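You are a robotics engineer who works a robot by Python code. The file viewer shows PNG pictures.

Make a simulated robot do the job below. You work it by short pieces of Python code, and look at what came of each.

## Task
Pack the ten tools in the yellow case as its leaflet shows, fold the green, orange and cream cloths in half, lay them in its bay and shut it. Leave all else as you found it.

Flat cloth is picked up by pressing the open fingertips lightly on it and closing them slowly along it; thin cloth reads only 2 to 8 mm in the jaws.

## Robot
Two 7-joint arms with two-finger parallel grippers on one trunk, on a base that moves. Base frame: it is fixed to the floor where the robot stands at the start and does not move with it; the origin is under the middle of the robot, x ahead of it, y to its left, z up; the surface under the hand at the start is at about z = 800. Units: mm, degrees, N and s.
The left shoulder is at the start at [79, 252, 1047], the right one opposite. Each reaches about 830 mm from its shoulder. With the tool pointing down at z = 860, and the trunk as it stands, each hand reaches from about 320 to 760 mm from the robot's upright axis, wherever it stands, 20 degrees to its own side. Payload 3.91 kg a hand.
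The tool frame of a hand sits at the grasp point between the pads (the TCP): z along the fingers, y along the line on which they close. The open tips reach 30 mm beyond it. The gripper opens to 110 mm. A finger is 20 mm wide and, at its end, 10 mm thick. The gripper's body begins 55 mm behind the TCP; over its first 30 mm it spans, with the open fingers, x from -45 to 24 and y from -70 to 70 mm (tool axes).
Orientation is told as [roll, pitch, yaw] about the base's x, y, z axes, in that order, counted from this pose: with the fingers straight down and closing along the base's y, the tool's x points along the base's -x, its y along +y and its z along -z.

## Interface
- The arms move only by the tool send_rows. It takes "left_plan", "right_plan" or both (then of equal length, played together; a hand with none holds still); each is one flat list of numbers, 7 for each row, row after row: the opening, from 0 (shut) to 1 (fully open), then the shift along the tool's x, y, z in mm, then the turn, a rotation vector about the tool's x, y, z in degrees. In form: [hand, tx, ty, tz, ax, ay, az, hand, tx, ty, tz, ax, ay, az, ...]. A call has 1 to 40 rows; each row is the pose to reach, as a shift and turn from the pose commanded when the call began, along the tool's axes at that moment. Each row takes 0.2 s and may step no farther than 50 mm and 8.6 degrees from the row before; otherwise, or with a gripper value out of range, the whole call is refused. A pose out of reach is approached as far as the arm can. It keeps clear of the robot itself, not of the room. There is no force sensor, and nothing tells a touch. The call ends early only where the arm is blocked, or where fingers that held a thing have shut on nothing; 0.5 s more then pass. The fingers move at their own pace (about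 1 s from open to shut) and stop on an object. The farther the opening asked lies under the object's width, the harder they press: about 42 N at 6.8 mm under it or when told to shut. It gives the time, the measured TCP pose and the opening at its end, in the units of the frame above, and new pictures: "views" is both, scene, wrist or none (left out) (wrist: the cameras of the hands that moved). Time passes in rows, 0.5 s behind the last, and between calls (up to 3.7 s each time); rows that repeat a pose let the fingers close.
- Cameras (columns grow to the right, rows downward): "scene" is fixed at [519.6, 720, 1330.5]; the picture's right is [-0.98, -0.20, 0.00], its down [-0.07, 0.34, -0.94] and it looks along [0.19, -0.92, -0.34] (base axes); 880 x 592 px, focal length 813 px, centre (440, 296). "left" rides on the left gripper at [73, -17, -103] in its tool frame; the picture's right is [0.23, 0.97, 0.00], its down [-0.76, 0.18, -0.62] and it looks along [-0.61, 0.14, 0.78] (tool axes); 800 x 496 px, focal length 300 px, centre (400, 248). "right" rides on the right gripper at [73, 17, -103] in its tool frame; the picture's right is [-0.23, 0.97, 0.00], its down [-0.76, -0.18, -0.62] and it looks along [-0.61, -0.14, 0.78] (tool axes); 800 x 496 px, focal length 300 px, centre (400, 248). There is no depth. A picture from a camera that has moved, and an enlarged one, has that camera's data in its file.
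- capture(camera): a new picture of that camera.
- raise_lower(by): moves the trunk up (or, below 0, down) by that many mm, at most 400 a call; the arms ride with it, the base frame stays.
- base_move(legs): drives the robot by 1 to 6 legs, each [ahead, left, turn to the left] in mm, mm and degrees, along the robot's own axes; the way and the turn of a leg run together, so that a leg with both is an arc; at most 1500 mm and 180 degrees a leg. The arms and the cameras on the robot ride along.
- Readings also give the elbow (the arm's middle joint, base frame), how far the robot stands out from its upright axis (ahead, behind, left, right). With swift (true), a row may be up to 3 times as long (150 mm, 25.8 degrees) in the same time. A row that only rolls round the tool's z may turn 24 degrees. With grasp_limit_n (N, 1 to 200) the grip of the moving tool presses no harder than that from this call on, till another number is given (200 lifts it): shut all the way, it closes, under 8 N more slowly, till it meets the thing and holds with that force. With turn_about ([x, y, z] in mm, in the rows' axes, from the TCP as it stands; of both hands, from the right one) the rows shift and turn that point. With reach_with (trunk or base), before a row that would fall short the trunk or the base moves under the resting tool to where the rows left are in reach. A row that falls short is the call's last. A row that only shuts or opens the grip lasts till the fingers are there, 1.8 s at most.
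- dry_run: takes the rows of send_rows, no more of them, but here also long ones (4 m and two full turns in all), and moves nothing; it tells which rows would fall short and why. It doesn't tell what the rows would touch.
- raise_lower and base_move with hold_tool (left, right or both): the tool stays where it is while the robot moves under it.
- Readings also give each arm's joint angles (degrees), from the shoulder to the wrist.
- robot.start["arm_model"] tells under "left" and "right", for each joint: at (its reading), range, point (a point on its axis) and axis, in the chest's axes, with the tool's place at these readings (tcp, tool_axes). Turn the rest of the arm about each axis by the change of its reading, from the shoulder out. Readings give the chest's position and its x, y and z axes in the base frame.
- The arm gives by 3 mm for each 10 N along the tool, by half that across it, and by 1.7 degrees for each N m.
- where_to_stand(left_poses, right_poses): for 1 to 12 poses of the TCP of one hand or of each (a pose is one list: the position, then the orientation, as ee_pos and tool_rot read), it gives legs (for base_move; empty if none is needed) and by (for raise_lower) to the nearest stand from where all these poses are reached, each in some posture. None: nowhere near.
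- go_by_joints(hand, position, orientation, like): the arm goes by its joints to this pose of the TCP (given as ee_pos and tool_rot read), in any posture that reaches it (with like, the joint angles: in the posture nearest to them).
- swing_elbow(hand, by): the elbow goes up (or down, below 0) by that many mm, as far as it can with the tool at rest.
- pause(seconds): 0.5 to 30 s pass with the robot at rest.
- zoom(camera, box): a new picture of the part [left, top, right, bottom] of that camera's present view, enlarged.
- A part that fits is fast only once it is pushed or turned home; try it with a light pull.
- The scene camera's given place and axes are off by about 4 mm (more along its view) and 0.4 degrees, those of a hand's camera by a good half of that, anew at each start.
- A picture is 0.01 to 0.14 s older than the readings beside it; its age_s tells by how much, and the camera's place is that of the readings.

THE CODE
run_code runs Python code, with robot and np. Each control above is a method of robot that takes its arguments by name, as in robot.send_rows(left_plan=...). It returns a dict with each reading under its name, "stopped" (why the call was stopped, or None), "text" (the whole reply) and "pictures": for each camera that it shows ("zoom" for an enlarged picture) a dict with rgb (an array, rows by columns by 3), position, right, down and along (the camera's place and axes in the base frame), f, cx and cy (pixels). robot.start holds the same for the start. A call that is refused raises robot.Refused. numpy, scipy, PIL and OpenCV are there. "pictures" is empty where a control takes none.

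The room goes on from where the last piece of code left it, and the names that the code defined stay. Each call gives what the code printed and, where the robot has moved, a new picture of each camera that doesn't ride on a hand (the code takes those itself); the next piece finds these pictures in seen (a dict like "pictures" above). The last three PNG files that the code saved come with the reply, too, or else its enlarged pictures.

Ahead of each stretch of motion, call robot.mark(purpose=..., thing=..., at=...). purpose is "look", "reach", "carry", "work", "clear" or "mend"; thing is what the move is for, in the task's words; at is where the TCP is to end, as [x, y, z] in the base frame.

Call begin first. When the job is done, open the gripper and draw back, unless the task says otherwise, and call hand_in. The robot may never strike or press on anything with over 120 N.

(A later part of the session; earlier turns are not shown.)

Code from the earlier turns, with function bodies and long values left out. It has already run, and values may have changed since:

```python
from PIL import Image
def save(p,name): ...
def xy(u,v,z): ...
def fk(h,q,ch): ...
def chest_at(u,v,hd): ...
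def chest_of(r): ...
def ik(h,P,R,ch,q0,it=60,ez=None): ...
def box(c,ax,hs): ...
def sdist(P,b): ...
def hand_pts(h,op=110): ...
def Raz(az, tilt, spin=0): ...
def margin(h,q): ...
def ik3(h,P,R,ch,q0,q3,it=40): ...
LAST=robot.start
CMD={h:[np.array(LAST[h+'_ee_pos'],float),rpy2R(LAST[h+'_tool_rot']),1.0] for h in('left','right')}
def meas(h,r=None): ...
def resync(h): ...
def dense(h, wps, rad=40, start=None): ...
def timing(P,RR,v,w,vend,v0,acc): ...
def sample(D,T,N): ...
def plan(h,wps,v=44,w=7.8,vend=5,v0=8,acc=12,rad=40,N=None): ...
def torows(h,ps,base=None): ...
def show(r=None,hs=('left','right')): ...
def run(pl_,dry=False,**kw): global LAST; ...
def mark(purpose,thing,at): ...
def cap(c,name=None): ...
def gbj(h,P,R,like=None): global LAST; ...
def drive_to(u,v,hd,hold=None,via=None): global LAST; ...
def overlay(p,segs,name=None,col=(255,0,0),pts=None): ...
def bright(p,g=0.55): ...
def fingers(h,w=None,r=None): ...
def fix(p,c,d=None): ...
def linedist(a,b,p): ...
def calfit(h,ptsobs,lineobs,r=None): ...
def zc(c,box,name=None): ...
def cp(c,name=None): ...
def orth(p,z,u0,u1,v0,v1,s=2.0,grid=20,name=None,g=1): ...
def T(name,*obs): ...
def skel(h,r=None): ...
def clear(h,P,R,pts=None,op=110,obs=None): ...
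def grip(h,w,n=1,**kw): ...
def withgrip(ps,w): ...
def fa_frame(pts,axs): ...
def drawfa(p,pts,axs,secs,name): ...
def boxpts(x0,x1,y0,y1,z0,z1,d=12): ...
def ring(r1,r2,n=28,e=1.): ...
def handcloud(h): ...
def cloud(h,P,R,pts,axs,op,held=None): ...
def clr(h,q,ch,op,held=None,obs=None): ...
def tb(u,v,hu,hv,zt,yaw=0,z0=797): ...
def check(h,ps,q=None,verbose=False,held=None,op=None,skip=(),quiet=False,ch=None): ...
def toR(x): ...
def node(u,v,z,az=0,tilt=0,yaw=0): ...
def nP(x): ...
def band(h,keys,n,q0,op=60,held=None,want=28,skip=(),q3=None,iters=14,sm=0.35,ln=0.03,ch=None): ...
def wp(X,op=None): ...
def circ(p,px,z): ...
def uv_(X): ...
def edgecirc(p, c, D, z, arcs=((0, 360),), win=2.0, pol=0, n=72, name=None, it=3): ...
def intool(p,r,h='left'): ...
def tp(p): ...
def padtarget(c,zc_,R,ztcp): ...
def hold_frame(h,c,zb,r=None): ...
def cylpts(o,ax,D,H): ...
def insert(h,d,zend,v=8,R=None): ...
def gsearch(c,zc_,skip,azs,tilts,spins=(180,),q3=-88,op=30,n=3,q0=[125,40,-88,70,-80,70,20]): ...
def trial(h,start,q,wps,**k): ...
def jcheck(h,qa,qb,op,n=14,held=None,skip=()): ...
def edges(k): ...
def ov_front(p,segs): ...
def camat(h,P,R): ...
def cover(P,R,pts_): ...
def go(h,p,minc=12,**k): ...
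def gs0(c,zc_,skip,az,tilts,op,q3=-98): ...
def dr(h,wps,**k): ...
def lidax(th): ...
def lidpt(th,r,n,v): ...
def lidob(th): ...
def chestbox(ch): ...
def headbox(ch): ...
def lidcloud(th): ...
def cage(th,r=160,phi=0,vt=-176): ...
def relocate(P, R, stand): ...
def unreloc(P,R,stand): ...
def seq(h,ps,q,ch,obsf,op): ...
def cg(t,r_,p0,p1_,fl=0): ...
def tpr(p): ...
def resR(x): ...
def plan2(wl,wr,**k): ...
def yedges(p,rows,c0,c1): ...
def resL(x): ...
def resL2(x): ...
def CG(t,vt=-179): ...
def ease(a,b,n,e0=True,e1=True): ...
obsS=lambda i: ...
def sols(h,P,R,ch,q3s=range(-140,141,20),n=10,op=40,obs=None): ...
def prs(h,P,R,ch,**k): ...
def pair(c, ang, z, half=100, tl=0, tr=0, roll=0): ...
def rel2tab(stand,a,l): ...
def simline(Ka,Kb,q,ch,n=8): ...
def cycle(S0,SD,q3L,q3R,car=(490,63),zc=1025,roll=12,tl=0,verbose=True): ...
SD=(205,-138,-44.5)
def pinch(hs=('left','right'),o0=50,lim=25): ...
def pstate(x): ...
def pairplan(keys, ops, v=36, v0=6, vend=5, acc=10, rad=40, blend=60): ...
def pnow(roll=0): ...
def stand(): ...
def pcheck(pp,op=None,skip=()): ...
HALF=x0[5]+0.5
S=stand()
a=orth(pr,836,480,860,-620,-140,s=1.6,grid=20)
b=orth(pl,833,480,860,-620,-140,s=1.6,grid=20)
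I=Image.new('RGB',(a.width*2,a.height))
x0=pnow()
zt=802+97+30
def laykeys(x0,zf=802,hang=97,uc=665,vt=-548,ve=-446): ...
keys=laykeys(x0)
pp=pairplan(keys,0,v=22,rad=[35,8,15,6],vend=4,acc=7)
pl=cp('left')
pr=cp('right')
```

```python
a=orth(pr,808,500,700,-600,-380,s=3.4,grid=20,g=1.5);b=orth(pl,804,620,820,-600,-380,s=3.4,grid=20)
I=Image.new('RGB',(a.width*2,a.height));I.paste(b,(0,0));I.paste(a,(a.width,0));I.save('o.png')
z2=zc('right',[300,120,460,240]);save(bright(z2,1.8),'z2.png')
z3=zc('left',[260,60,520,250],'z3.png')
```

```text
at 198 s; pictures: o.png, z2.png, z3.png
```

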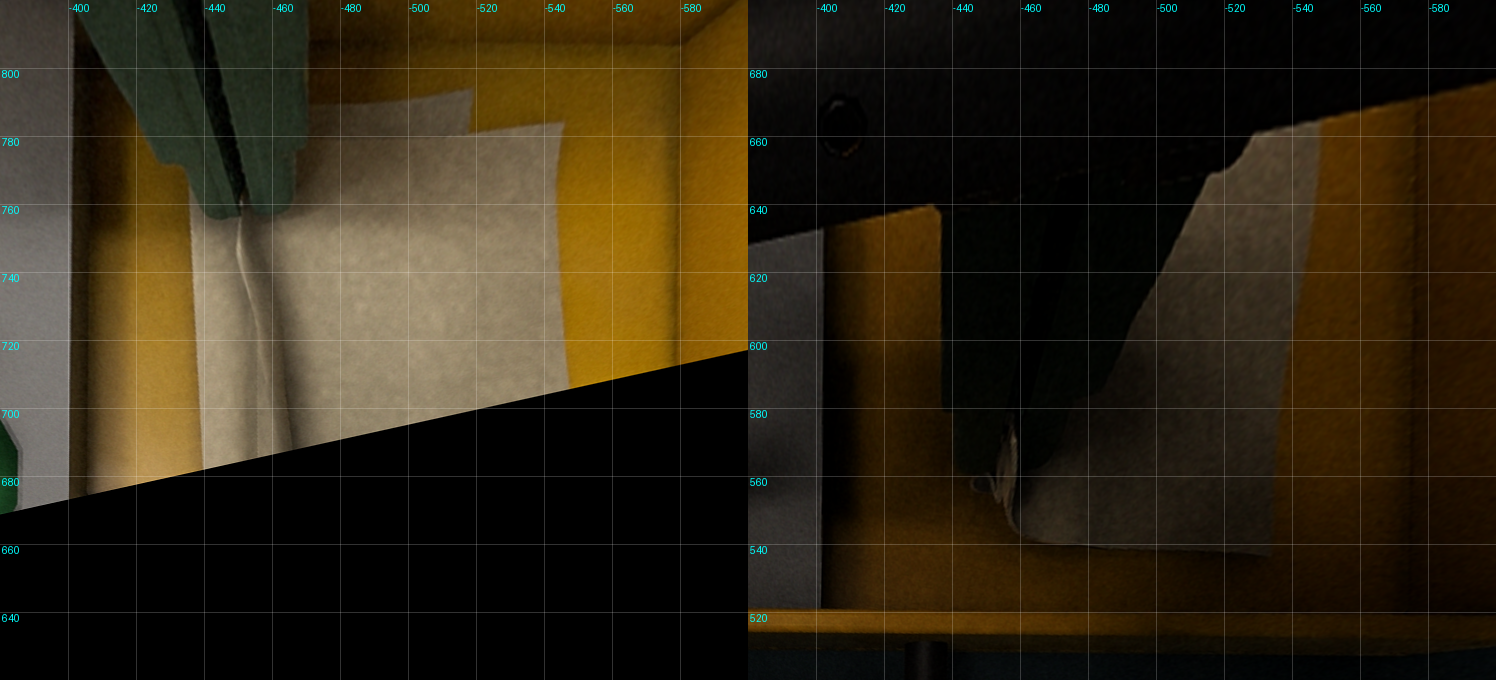

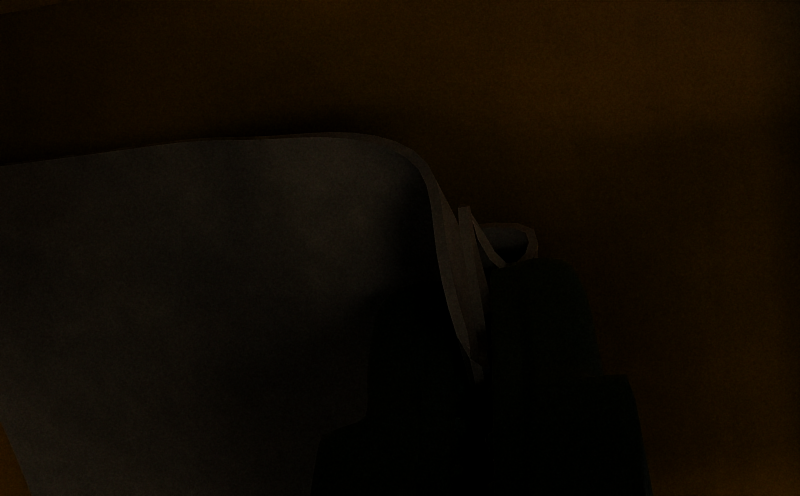

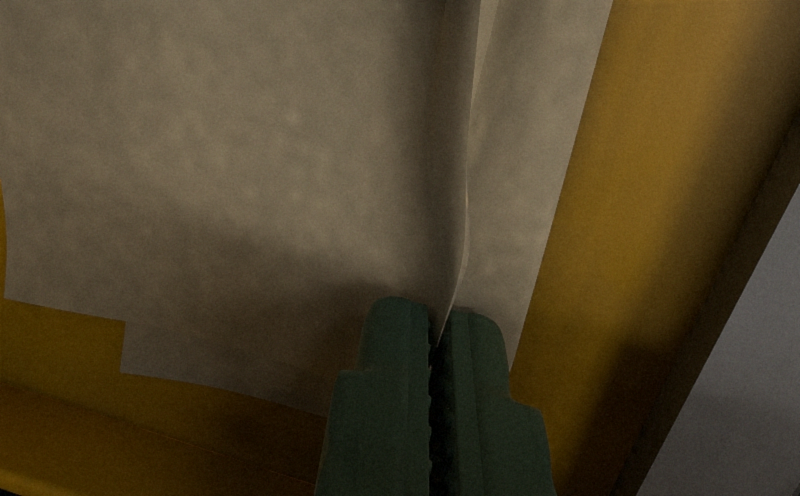

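```python
mark('clear','cream cloth',xy(*keys[-1][:3]))
grip(['left','right'],16)
def bayview(zl=804,zr=808,g=0.65):
    global pl,pr
    pl=cp('left');pr=cp('right')
    a=orth(pr,zr,500,700,-600,-380,s=3.4,grid=20,g=g);b=orth(pl,zl,620,820,-600,-380,s=3.4,grid=20,g=0.85)
    I=Image.new('RGB',(a.width*2,a.height));I.paste(b,(0,0));I.paste(a,(a.width,0));I.save('o.png')
    z2=zc('right',[240,110,480,260]);save(bright(z2,0.55),'z2.png')
    z3=zc('left',[220,40,540,250]);save(bright(z3,0.85),'z3.png')
bayview()
```

```text
left uv [ 762.4 -445.7  842. ] err [-0.4  0.4  0. ] 0.36 grip 15.5 q [133, 33, -108, 85, -82, 66, -85] elbow [ 757.8 -104.6 1086.9]
right uv [ 566.8 -445.1  846. ] err [-0.1  1.   0. ] 0.22 grip 15.8 q [135, 3, -105, 94, 93, -84, 45] elbow [ 331.3 -591.6 1106. ]
at 199 s; pictures: scene, o.png, z2.png, z3.png
```

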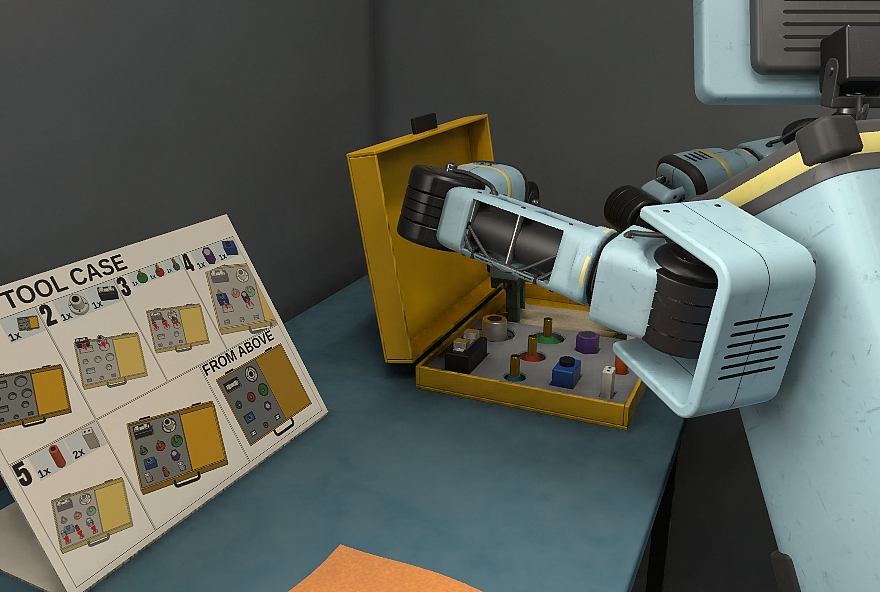

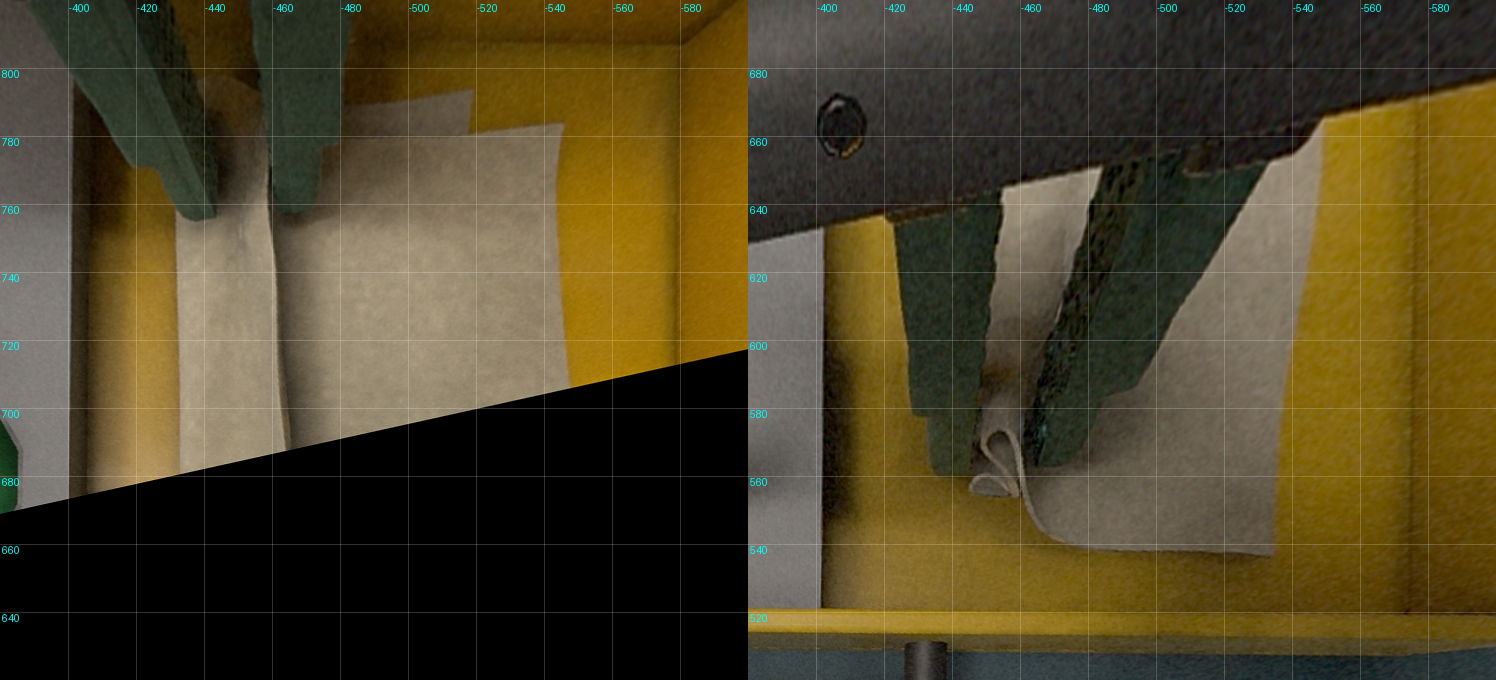

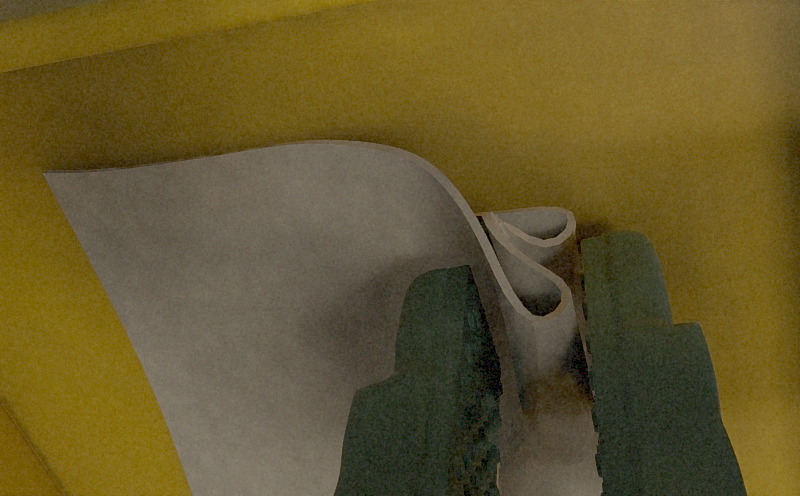

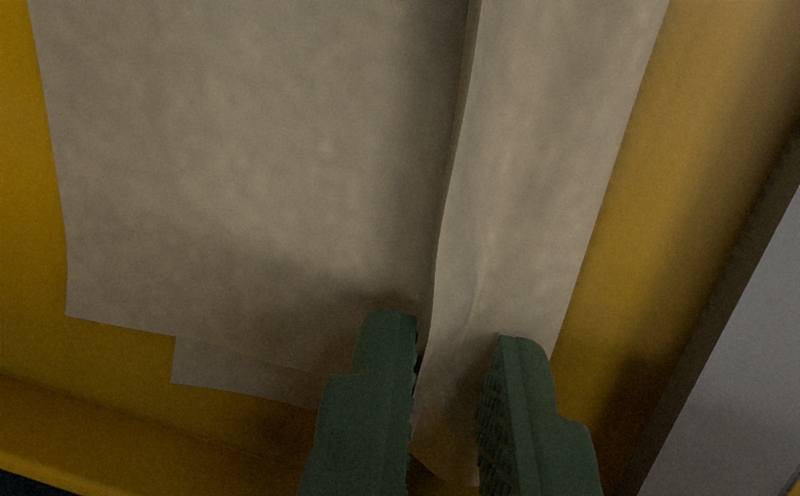

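```python
mark('mend','cream cloth',xy(672,-434,843))
PL0,RL0,_=CMD['left'];PR0,RR0,_=CMD['right']
PL1=PL0+xy(0,-1,-2.5);PR1=PR0+xy(0,0,3)
run({'left':[(PL1,RL0,16/110),(PL1,RL0,0)],'right':[(PR1,RR0,16/110),(PR1,RR0,0)]})
bayview()
```

```text
left uv [ 762.7 -446.9  839.5] err [-0.1  0.1  0. ] 0.3 grip 2.9 q [133, 33, -108, 85, -82, 66, -85] elbow [ 757.7 -104.4 1085.1]
right uv [ 566.9 -445.4  849.7] err [-0.   0.7  0.7] 0.14 grip 2.5 q [135, 3, -105, 94, 93, -84, 45] elbow [ 331.5 -591.6 1107. ]
at 200 s; pictures: scene, o.png, z2.png, z3.png
```

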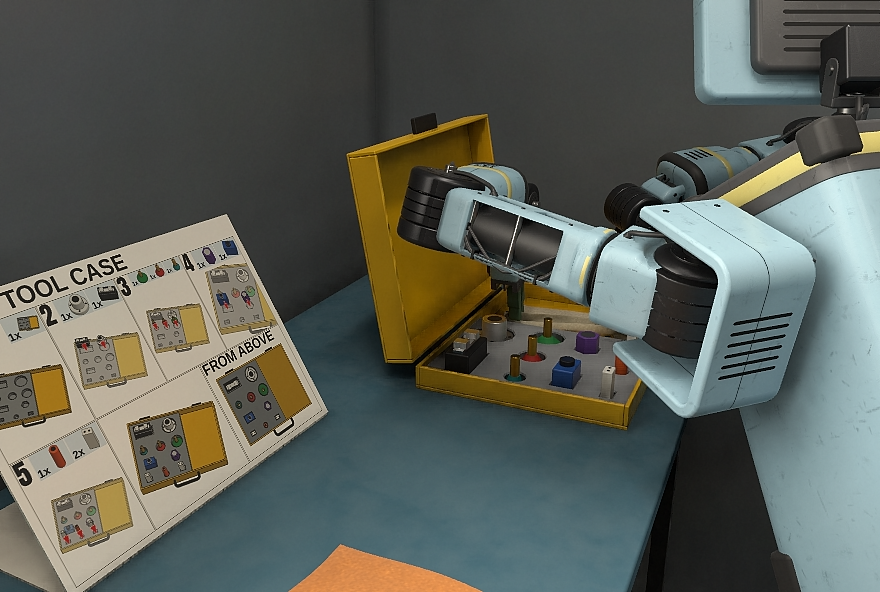

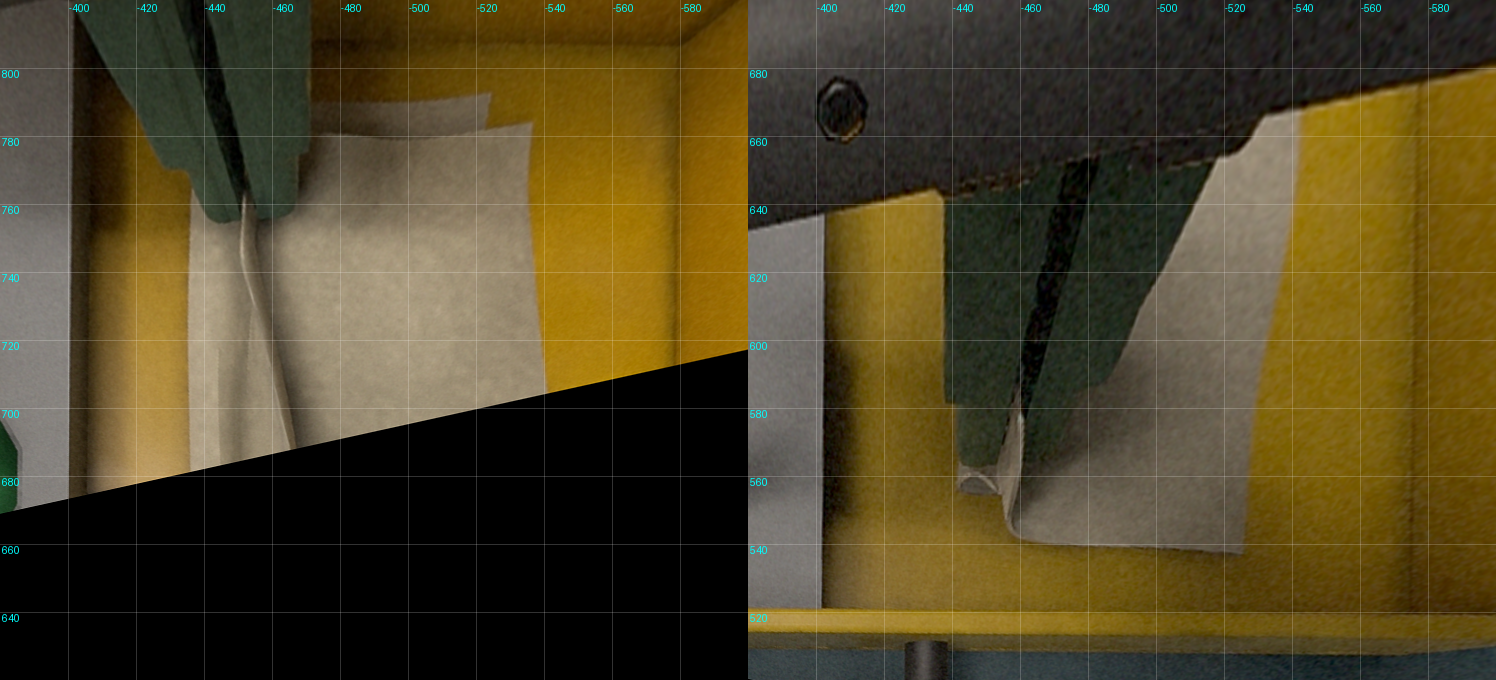

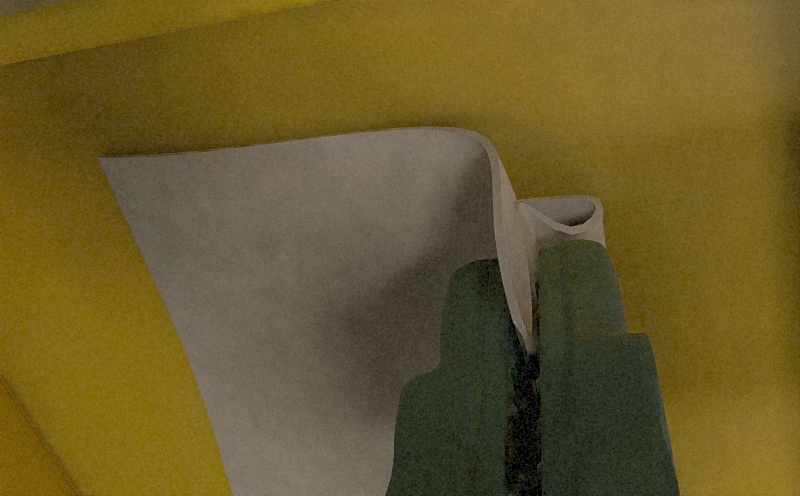

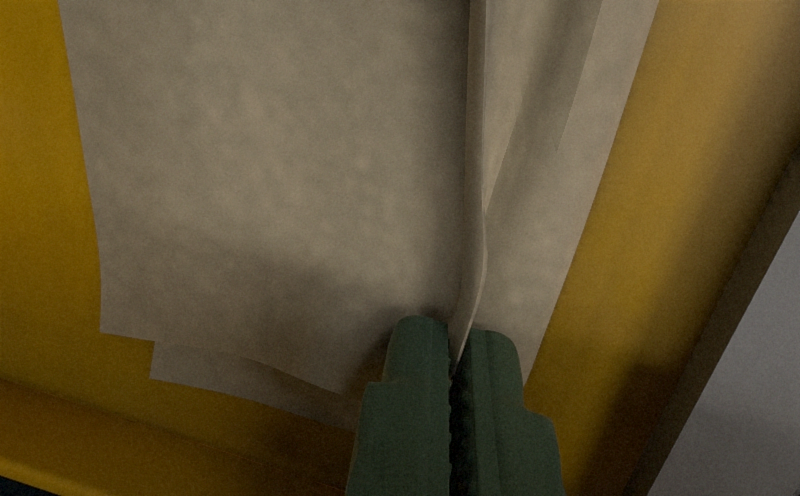

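```python
PL2=PL1+xy(8,7,0);PR2=PR1+xy(9,1,0)
mark('work','cream cloth',(PL2+PR2)/2)
run(plan2([(PL2,RL0,0)],[(PR2,RR0,0)],v=4,v0=3,vend=2))
mark('clear','cream cloth',(PL2+PR2)/2+xy(0,28,70))
a=plan2([(PL2+xy(0,12,4),RL0,16),(PL2+xy(0,24,20),RL0,16),(PL2+xy(-5,24,70),RL0,16)],[(PR2+xy(0,16,2),RR0,16),(PR2+xy(0,30,16),RR0,16),(PR2+xy(-5,30,64),RR0,16)],v=12,v0=4,vend=8,acc=4,rad=6)
a={'left':[(PL2,RL0,16/110)]+[(P,R,16/110) for P,R,o in a['left']],'right':[(PR2,RR0,16/110)]+[(P,R,16/110) for P,R,o in a['right']]}
pcheck(a,op=16,skip=('table',))
run(a)
bayview()
save(pl,'z3.png')
```

```text
left uv [ 771.  -440.   839.6] err [0.1 0.  0.1] 0.32 grip 2.9 q [133, 34, -108, 85, -82, 66, -87] elbow [ 759.4  -97.9 1084. ]
right uv [ 575.2 -443.8  849.6] err [-0.6  1.4  0.6] 0.14 grip 2.9 q [135, 2, -105, 92, 93, -84, 44] elbow [ 336.5 -586.5 1105.9]
rows 9 min clear ((28.9, 'flange'), 4) max err 0.0 min margin 30 end q [140, 38, -106, 91, -78, 73, -85] elbow [ 760.1  -68.6 1117.5]
rows 9 min clear ((19.3, 'white2'), 4) max err 0.0 min margin 22 end q [140, 0, -99, 92, 99, -89, 46] elbow [ 337.  -572.5 1139.8]
left uv [ 765.7 -415.6  909.2] err [-0.1  0.4 -0.3] 0.22 grip 15.8 q [139, 38, -106, 91, -78, 73, -86] elbow [ 760.4  -69.1 1118.1]
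right uv [ 570.  -414.4  913.4] err [-0.9  0.8  0.4] 0.14 grip 15.8 q [139, 0, -98, 92, 98, -90, 46] elbow [ 337.7 -573.9 1136.9]
at 203 s; pictures: scene, o.png, z2.png, z3.png
```

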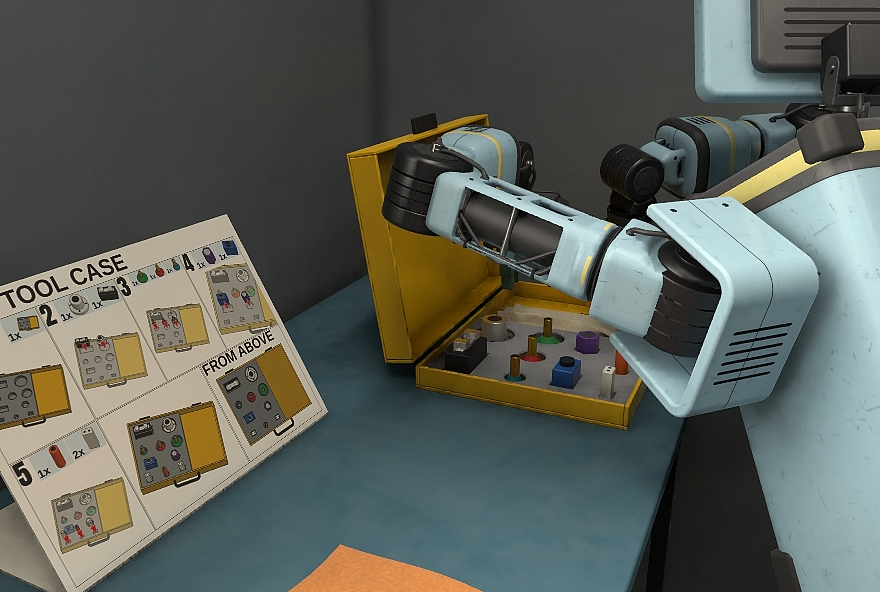

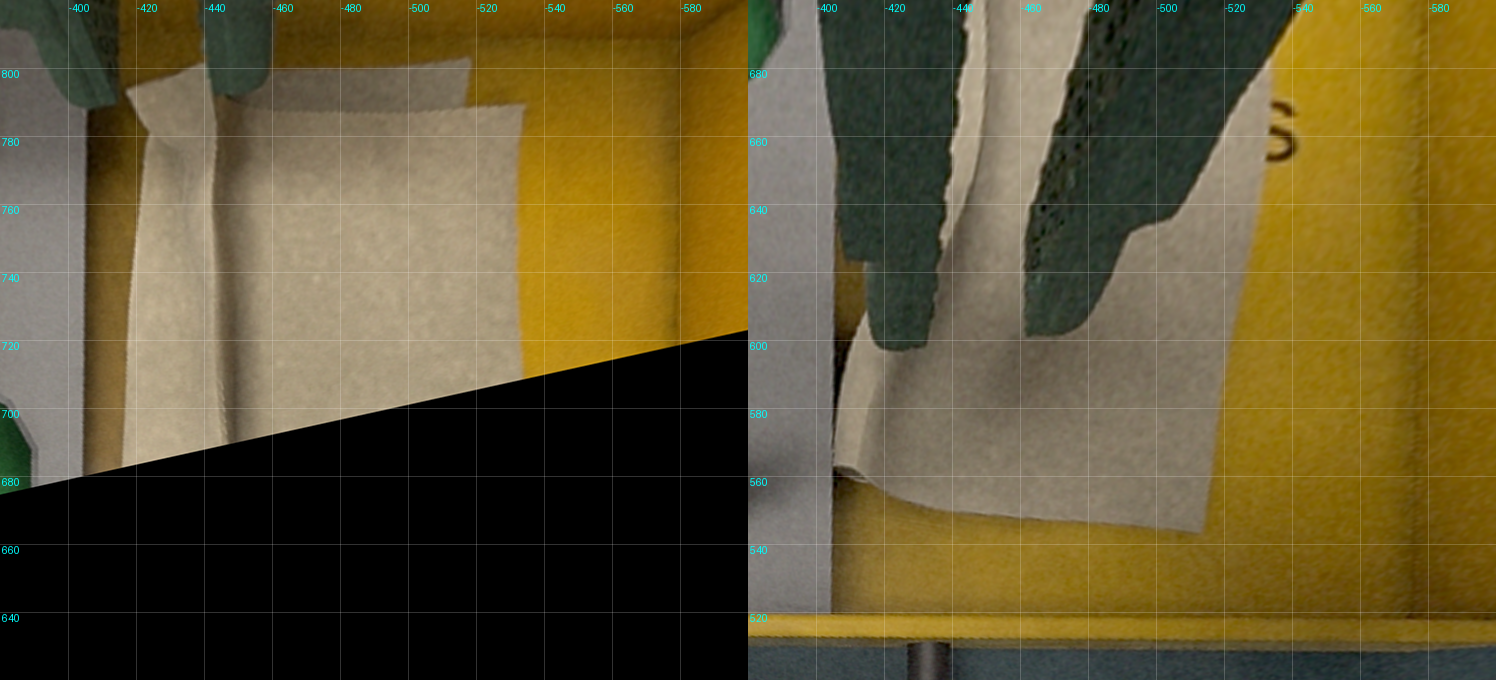

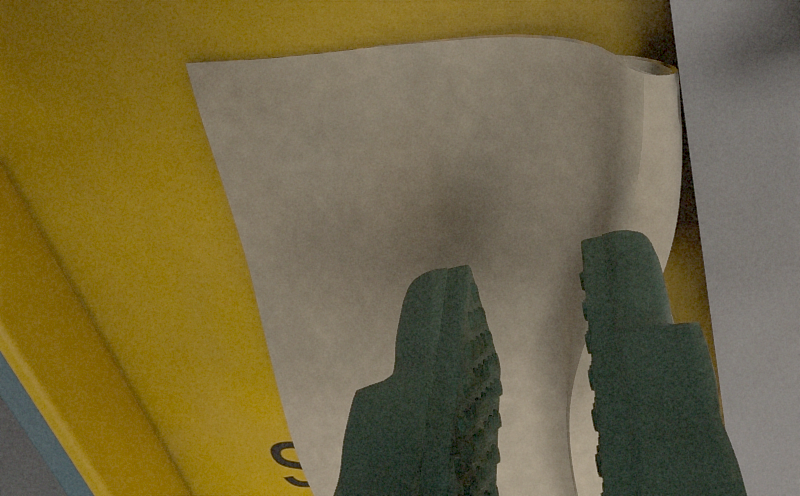

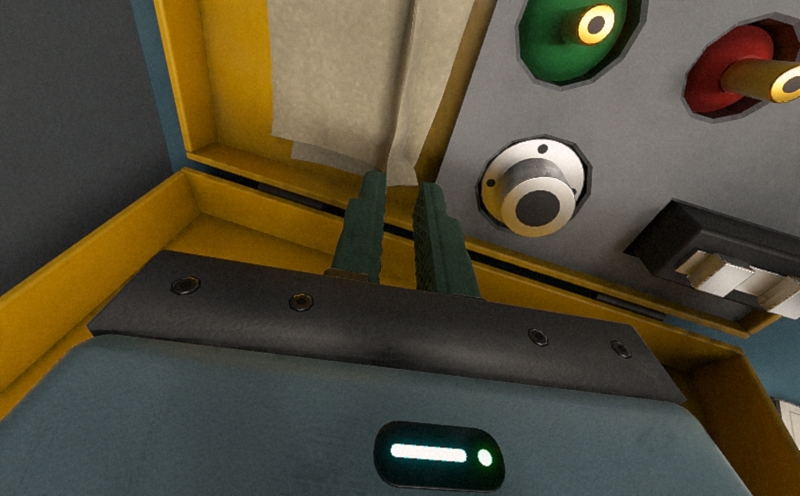

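```python
S=stand();x0=pnow(12);print(x0.round(1))
xc=np.array([*rel2tab(S,480,55),985,6,0,98])
pp=pairplan([x0,x0+[-12,0,45,0,-4,0],xc],[16,24,38],v=36,v0=10,vend=8,rad=25)
qq=pcheck(pp)
SO=(158,362,-4)
for t in np.linspace(0,1,9):
    ch=chest_at(*(np.array(S)*(1-t)+np.array(SO)*t))
    print(round(t,2),[clr(h,qq[h],ch,38) for h in('left','right')])
print(run(pp,dry=True))
```

```text
[ 668.5 -415.5  909.2   -0.3   12.    97.4]
rows 6 min clear ((44.2, 'lidT'), 0) max err 0.0 min margin 22 end q [148, 28, -104, 91, -68, 88, -70] elbow [ 730.2 -116.1 1173.3]
rows 6 min clear ((26.7, 'wall'), 5) max err 0.0 min margin 22 end q [142, 18, -87, 108, 110, -93, 40] elbow [ 252.9 -641.3 1155. ]
0.0 [(80.3, 'lidL'), (28.2, 'wall')]
0.12 [(98.6, 'red'), (96.2, 'wall')]
0.25 [(93.0, 'black'), (94.7, 'orange')]
0.38 [(85.0, 'lidL'), (96.7, 'white1')]
0.5 [(136.1, 'lidL'), (129.3, 'white1')]
0.62 [(157.5, 'table'), (161.7, 'table')]
0.75 [(157.5, 'table'), (161.7, 'table')]
0.88 [(157.5, 'table'), (161.7, 'table')]
1.0 [(157.5, 'table'), (161.7, 'table')]
every row is in reach
at 203 s; pictures: scene
```

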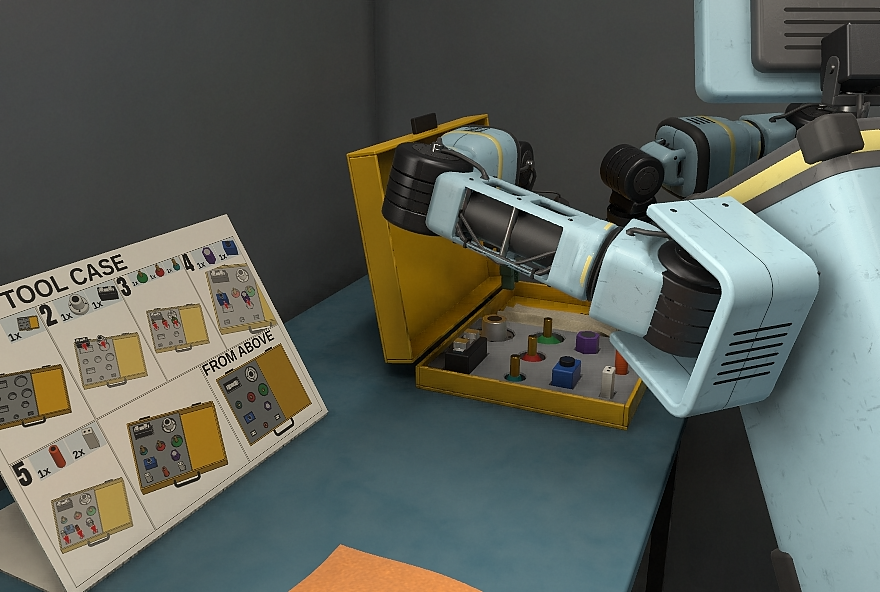

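```python
xc=np.array([*rel2tab(S,490,72),985,0,0,98])
pp=pairplan([x0,x0+[-12,0,45,0,-4,0],xc],[16,24,38],v=36,v0=10,vend=8,rad=25)
qq=pcheck(pp)
print(min(min(clr(h,qq[h],chest_at(*(np.array(S)*(1-t)+np.array(SO)*t)),38) for h in('left','right')) for t in np.linspace(0,1,13)))
mark('clear','cream cloth',xy(*xc[:3]))
run(pp)
pl=cp('left');pr=cp('right')
b=orth(pl,805,500,830,-600,-380,s=2.4,grid=20,g=0.85);a=orth(pr,808,500,830,-600,-380,s=2.4,grid=20,g=0.7)
I=Image.new('RGB',(a.width*2,a.height));I.paste(b,(0,0));I.paste(a,(a.width,0));I.save('o.png')
mark('reach','orange cloth',xy(*rel2tab(SO,490,72),985))
r=drive_to(*SO)
pl=cp('left');pr=cp('right')
b=orth(pl,797,460,780,170,490,s=2.4,grid=20);a=orth(pr,801,460,780,170,490,s=2.4,grid=20,g=0.8)
I=Image.new('RGB',(a.width*2,a.height));I.paste(b,(0,0));I.paste(a,(a.width,0));I.save('o2.png')
```

```text
rows 6 min clear ((43.7, 'lidT'), 0) max err 0.0 min margin 23 end q [147, 27, -104, 87, -68, 89, -79] elbow [ 731.2 -118.9 1168.4]
rows 6 min clear ((40.8, 'wall'), 5) max err 0.0 min margin 23 end q [142, 14, -88, 104, 110, -92, 46] elbow [ 272.2 -627.2 1158. ]
(42.3, 'wall')
left uv [ 702.2 -425.9  985.4] err [0.7 0.1 0.4] 0.3 grip 38.9 q [148, 27, -104, 86, -68, 89, -80] elbow [ 731.  -118.5 1168.9]
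right uv [ 504.8 -425.3  989.4] err [-0.5  0.9  0.4] 0.14 grip 38.9 q [143, 14, -88, 104, 110, -92, 46] elbow [ 271.5 -626.9 1158.9]
legs [[-250.5  442.7   40.5]]
stopped None stand [161.9 353.    0. ] -4.0
left uv [726.1 456.1 985.3] err [0. 0. 0.] 0.0 grip 38.9 q [148, 27, -104, 87, -68, 89, -80] elbow [ 550.7  709.5 1168. ]
right uv [574.9 329.6 989.4] err [0. 0. 0.] 0.0 grip 38.9 q [143, 14, -88, 104, 110, -92, 46] elbow [ 526.6   23.9 1158.9]
at 209 s; pictures: scene, o.png, o2.png
```

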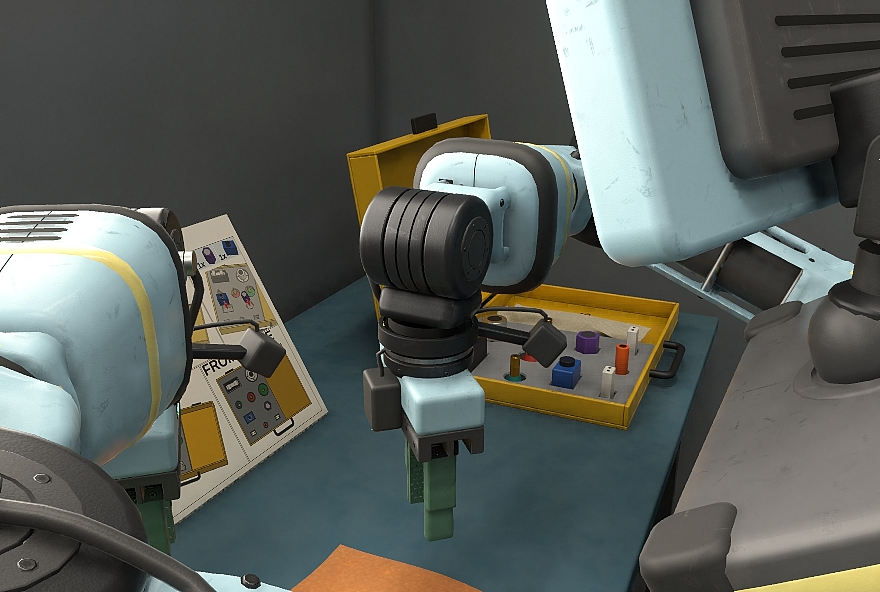

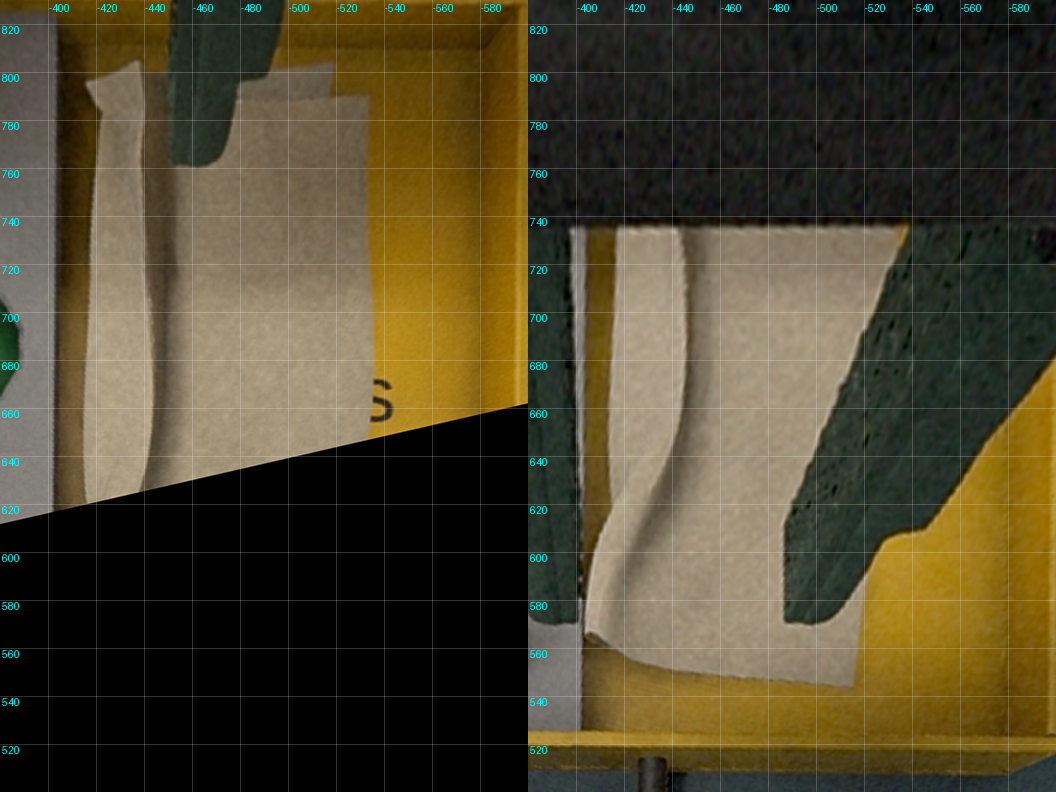

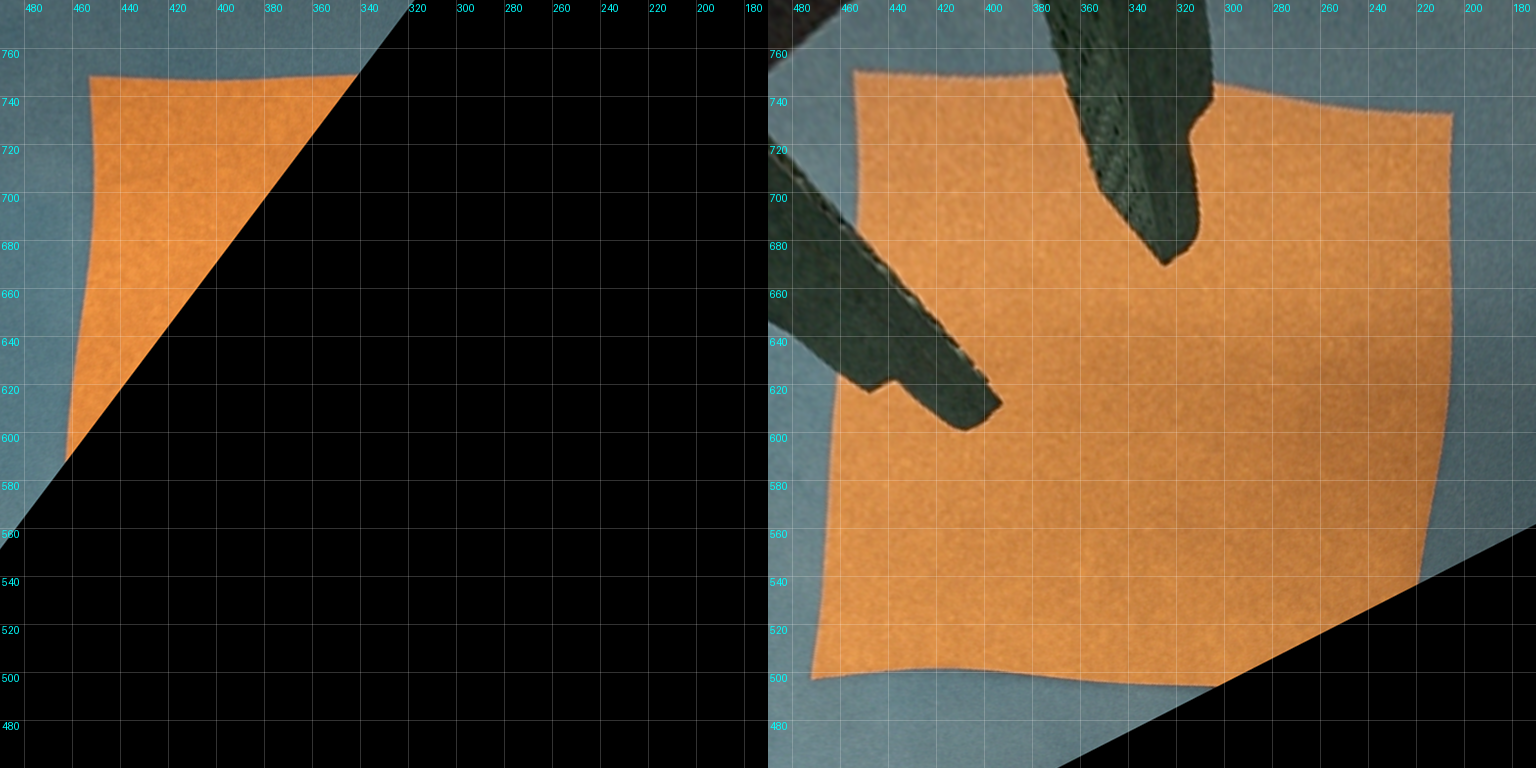

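```python
x0=pnow();print(x0.round(1))
xh=np.array([626,337,845,86.4,0,98])
pp=pairplan([x0,xh+[0,0,45,0,0,0],xh],38,v=36,v0=8,vend=4,rad=25)
pcheck(pp);print(run(pp,dry=True))
mark('reach','orange cloth',xy(*xh[:3]))
run(pp)
def clothview(v0,v1,name='o.png'):
    global pl,pr
    pl=cp('left');pr=cp('right')
    b=orth(pl,797,460,780,v1-160,v1,s=3,grid=20);a=orth(pr,801,460,780,v0,v0+160,s=3,grid=20,g=0.8)
    I=Image.new('RGB',(a.width*2,a.height));I.paste(b,(0,0));I.paste(a,(a.width,0));I.save(name)
clothview(180,500)
```

```text
[650.5 392.9 985.4  39.9   0.   98.6]
rows 9 min clear ((19.0, 'table'), 8) max err 0.0 min margin 22 end q [143, 28, -116, 111, -78, 69, -12] elbow [ 558.7  715.7 1139.8]
rows 9 min clear ((23.0, 'table'), 8) max err 0.0 min margin 23 end q [126, 28, -95, 109, 92, -86, -10] elbow [ 517.7  -51.2 1062. ]
every row is in reach
Traceback (most recent call last):
  File "code168", line 6, in <module>
    run(pp)
    ~~~^^^^
  File "code15", line 55, in run
    r=robot.send_rows(**{h+'_plan':torows(h,p[i:i+m]) for h,p in pl_.items()},**kw);LAST=r
Refused: row 4 steps farther than a row can; nothing moved
at 209 s; pictures: scene
```

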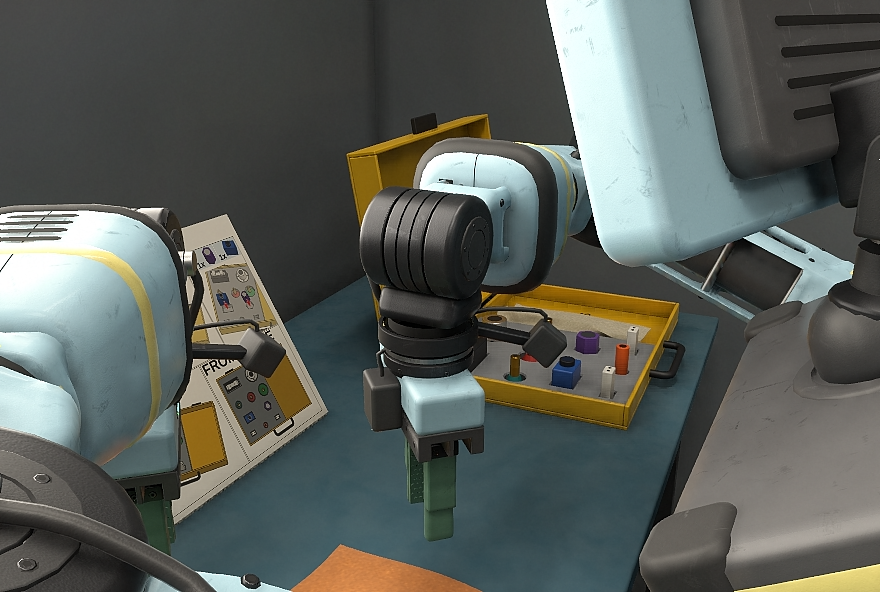

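```python
pp=pairplan([x0,xh+[0,0,45,0,0,0],xh],38,v=31,v0=8,vend=4,rad=25)
run(pp)
def clothview(v0,v1,name='o.png'):
    global pl,pr
    pl=cp('left');pr=cp('right')
    b=orth(pl,797,460,780,v1-160,v1,s=3,grid=20);a=orth(pr,801,460,780,v0,v0+160,s=3,grid=20,g=0.8)
    I=Image.new('RGB',(a.width*2,a.height));I.paste(b,(0,0));I.paste(a,(a.width,0));I.save(name)
clothview(180,500)
```

```text
left uv [632.3 433.1 845.3] err [-0.3 -1.7  0.3] 0.22 grip 38.9 q [143, 28, -115, 111, -79, 70, -12] elbow [ 560.7  714.4 1137. ]
right uv [620.4 237.5 849. ] err [ 0.2 -1.7  0. ] 0.22 grip 38.9 q [126, 28, -95, 109, 91, -86, -10] elbow [ 518.7  -53.5 1059.9]
at 211 s; pictures: scene, o.png
```

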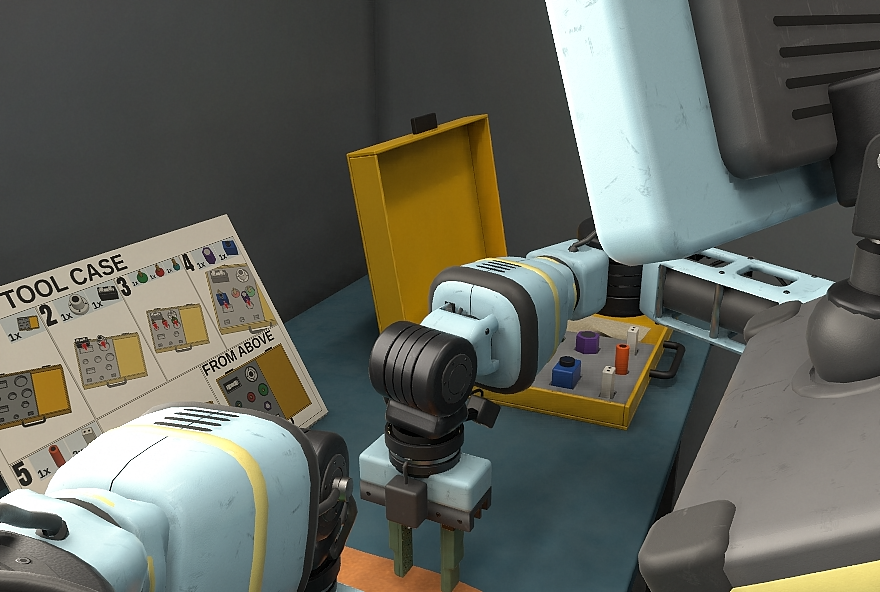

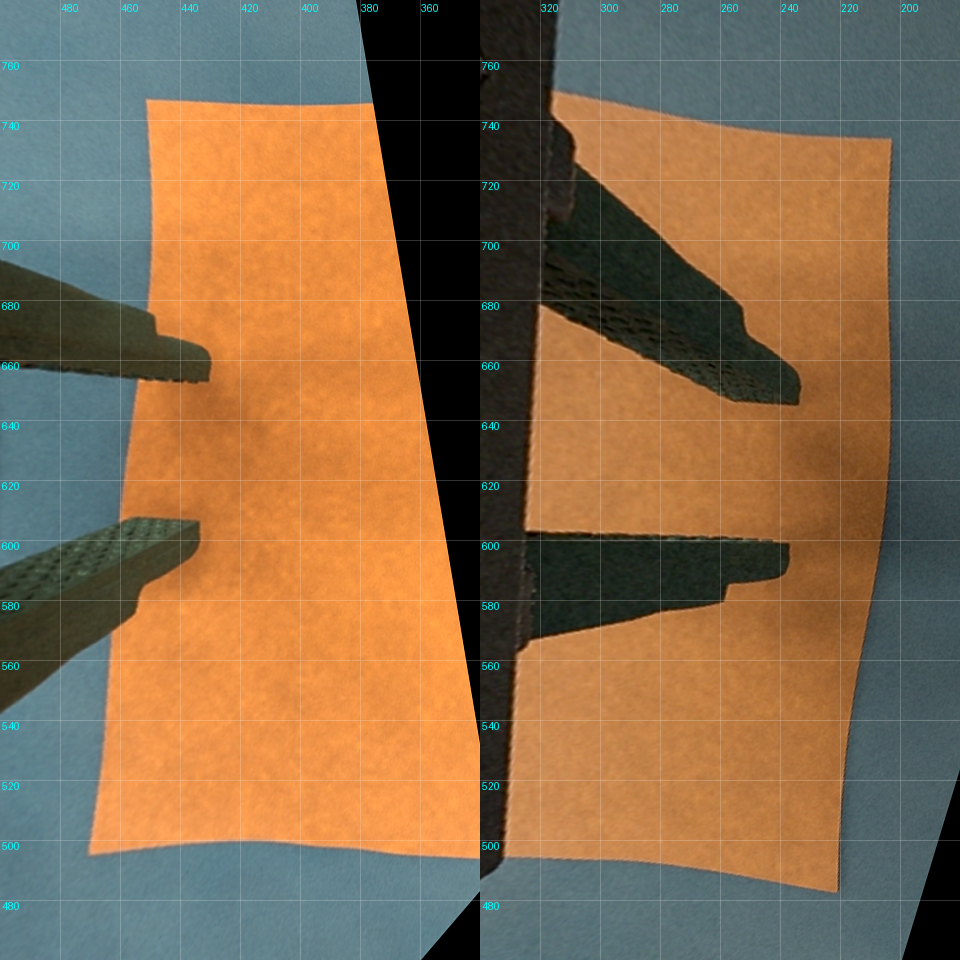

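```python
x0=pnow();xg=np.array([624.3,331,822.5,86.4,0,100])
pp=pairplan([x0,xg+[0,0,9,0,0,0],xg],38,v=7,v0=5,vend=2,rad=3,blend=10)
mark('reach','orange cloth',xy(*xg[:3]))
run(pp)
mark('work','orange cloth',xy(*xg[:3]))
def pinch(hs=('left','right'),ws=(34,29,24,19,14,9,4,0),lim=25):
    return run({h:[(CMD[h][0],CMD[h][1],w/110) for w in ws] for h in hs},grasp_limit_n=lim)
pinch()
clothview(180,500)
save(bright(zc('right',[260,110,540,280]),0.7),'z2.png');zc('left',[260,100,560,290],'z3.png');
```

```text
left uv [630.2 428.6 826.7] err [-0.9 -2.1  4.2] 0.44 grip 35.6 q [141, 27, -117, 111, -80, 68, -11] elbow [ 565.4  706.2 1130.1]
right uv [617.8 230.  830.9] err [-0.5 -1.1  4.4] 0.22 grip 36.4 q [124, 29, -96, 110, 89, -85, -10] elbow [ 514.9  -59.2 1049.1]
STOPPED stopped in row 1 (left hand): the held thing left the tool; the commanded pose is now the measured one clock: 214.0
left_ee_pos: [705.9, 287.3, 826.9]
left_tool_rot: [0.3, 0.1, 74.2]
left_grip_width: 32.8
left_joint angles: [141.1, 27.2, -116.9, 111.1, -80.5, 67.5, -11.4]
left_elbow: [701.0, 574.9, 1129.9]
right_ee_pos: [652.7, 95.6, 831.1]
right_tool_rot: [0.0, 0.0, 74.1]
right_grip_width: 33.5
right_joint angles: [124.1, 29.3, -95.7, 109.5, 89.1, -84.8, -10.3]
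right_elbow: [491.8, -166.1, 1049.1]
left joints allow a turn about the tool's z of: [160.0, -200.0]
right joints allow a turn about the tool's z of: [180.0, -160.0]
trunk travel left (down, up): [-309.0, 205.0]
robot x, y, heading: [232.4, 310.8, -16.1]
stands out: [520.0, 320.0, 450.0, 450.0]
chest position: [291.7, 297.8, 1058.2]
chest axes: [[0.804, -0.2355, -0.546], [0.2812, 0.9596, 0.0001], [0.524, -0.1537, 0.8378]]
stopped in row 1 (left hand): the held thing left the tool; the commanded pose is now the measured one
left uv [630.  428.9 826.9] err [-1.  -1.8  4.4] 0.33 grip 32.8 q [141, 27, -117, 111, -80, 68, -11] elbow [ 564.9  709.1 1129.9]
right uv [618.2 230.3 831.1] err [-0.1 -0.9  4.6] 0.2 grip 33.5 q [124, 29, -96, 110, 89, -85, -10] elbow [ 515.7  -59.3 1049.1]
Traceback (most recent call last):
  File "code170", line 8, in <module>
    pinch()
    ~~~~~^^
  File "code170", line 7, in pinch
    return run({h:[(CMD[h][0],CMD[h][1],w/110) for w in ws] for h in hs},grasp_limit_n=lim)
  File "code15", line 59, in run
    print('STOPPED',r['stopped'],r['text']);show(hs=list(pl_));raise RuntimeError('stopped')
                                                               ^^^^^^^^^^^^^^^^^^^^^^^^^^^^^
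RuntimeError: stopped
at 214 s; pictures: scene
```

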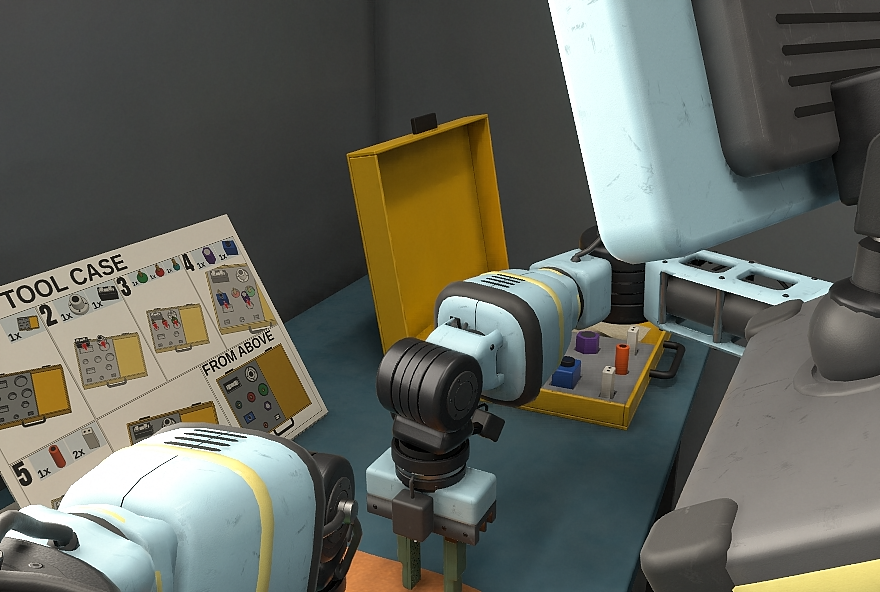

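```python
for h in CMD:
    resync(h);CMD[h][1]=pstate(xg)[h][1] if False else CMD[h][1];CMD[h][2]=34/110
clothview(180,500)
save(bright(zc('right',[260,110,540,280]),0.7),'z2.png');zc('left',[260,100,560,290],'z3.png');
```

```text
at 214 s; pictures: o.png, z2.png, z3.png
```

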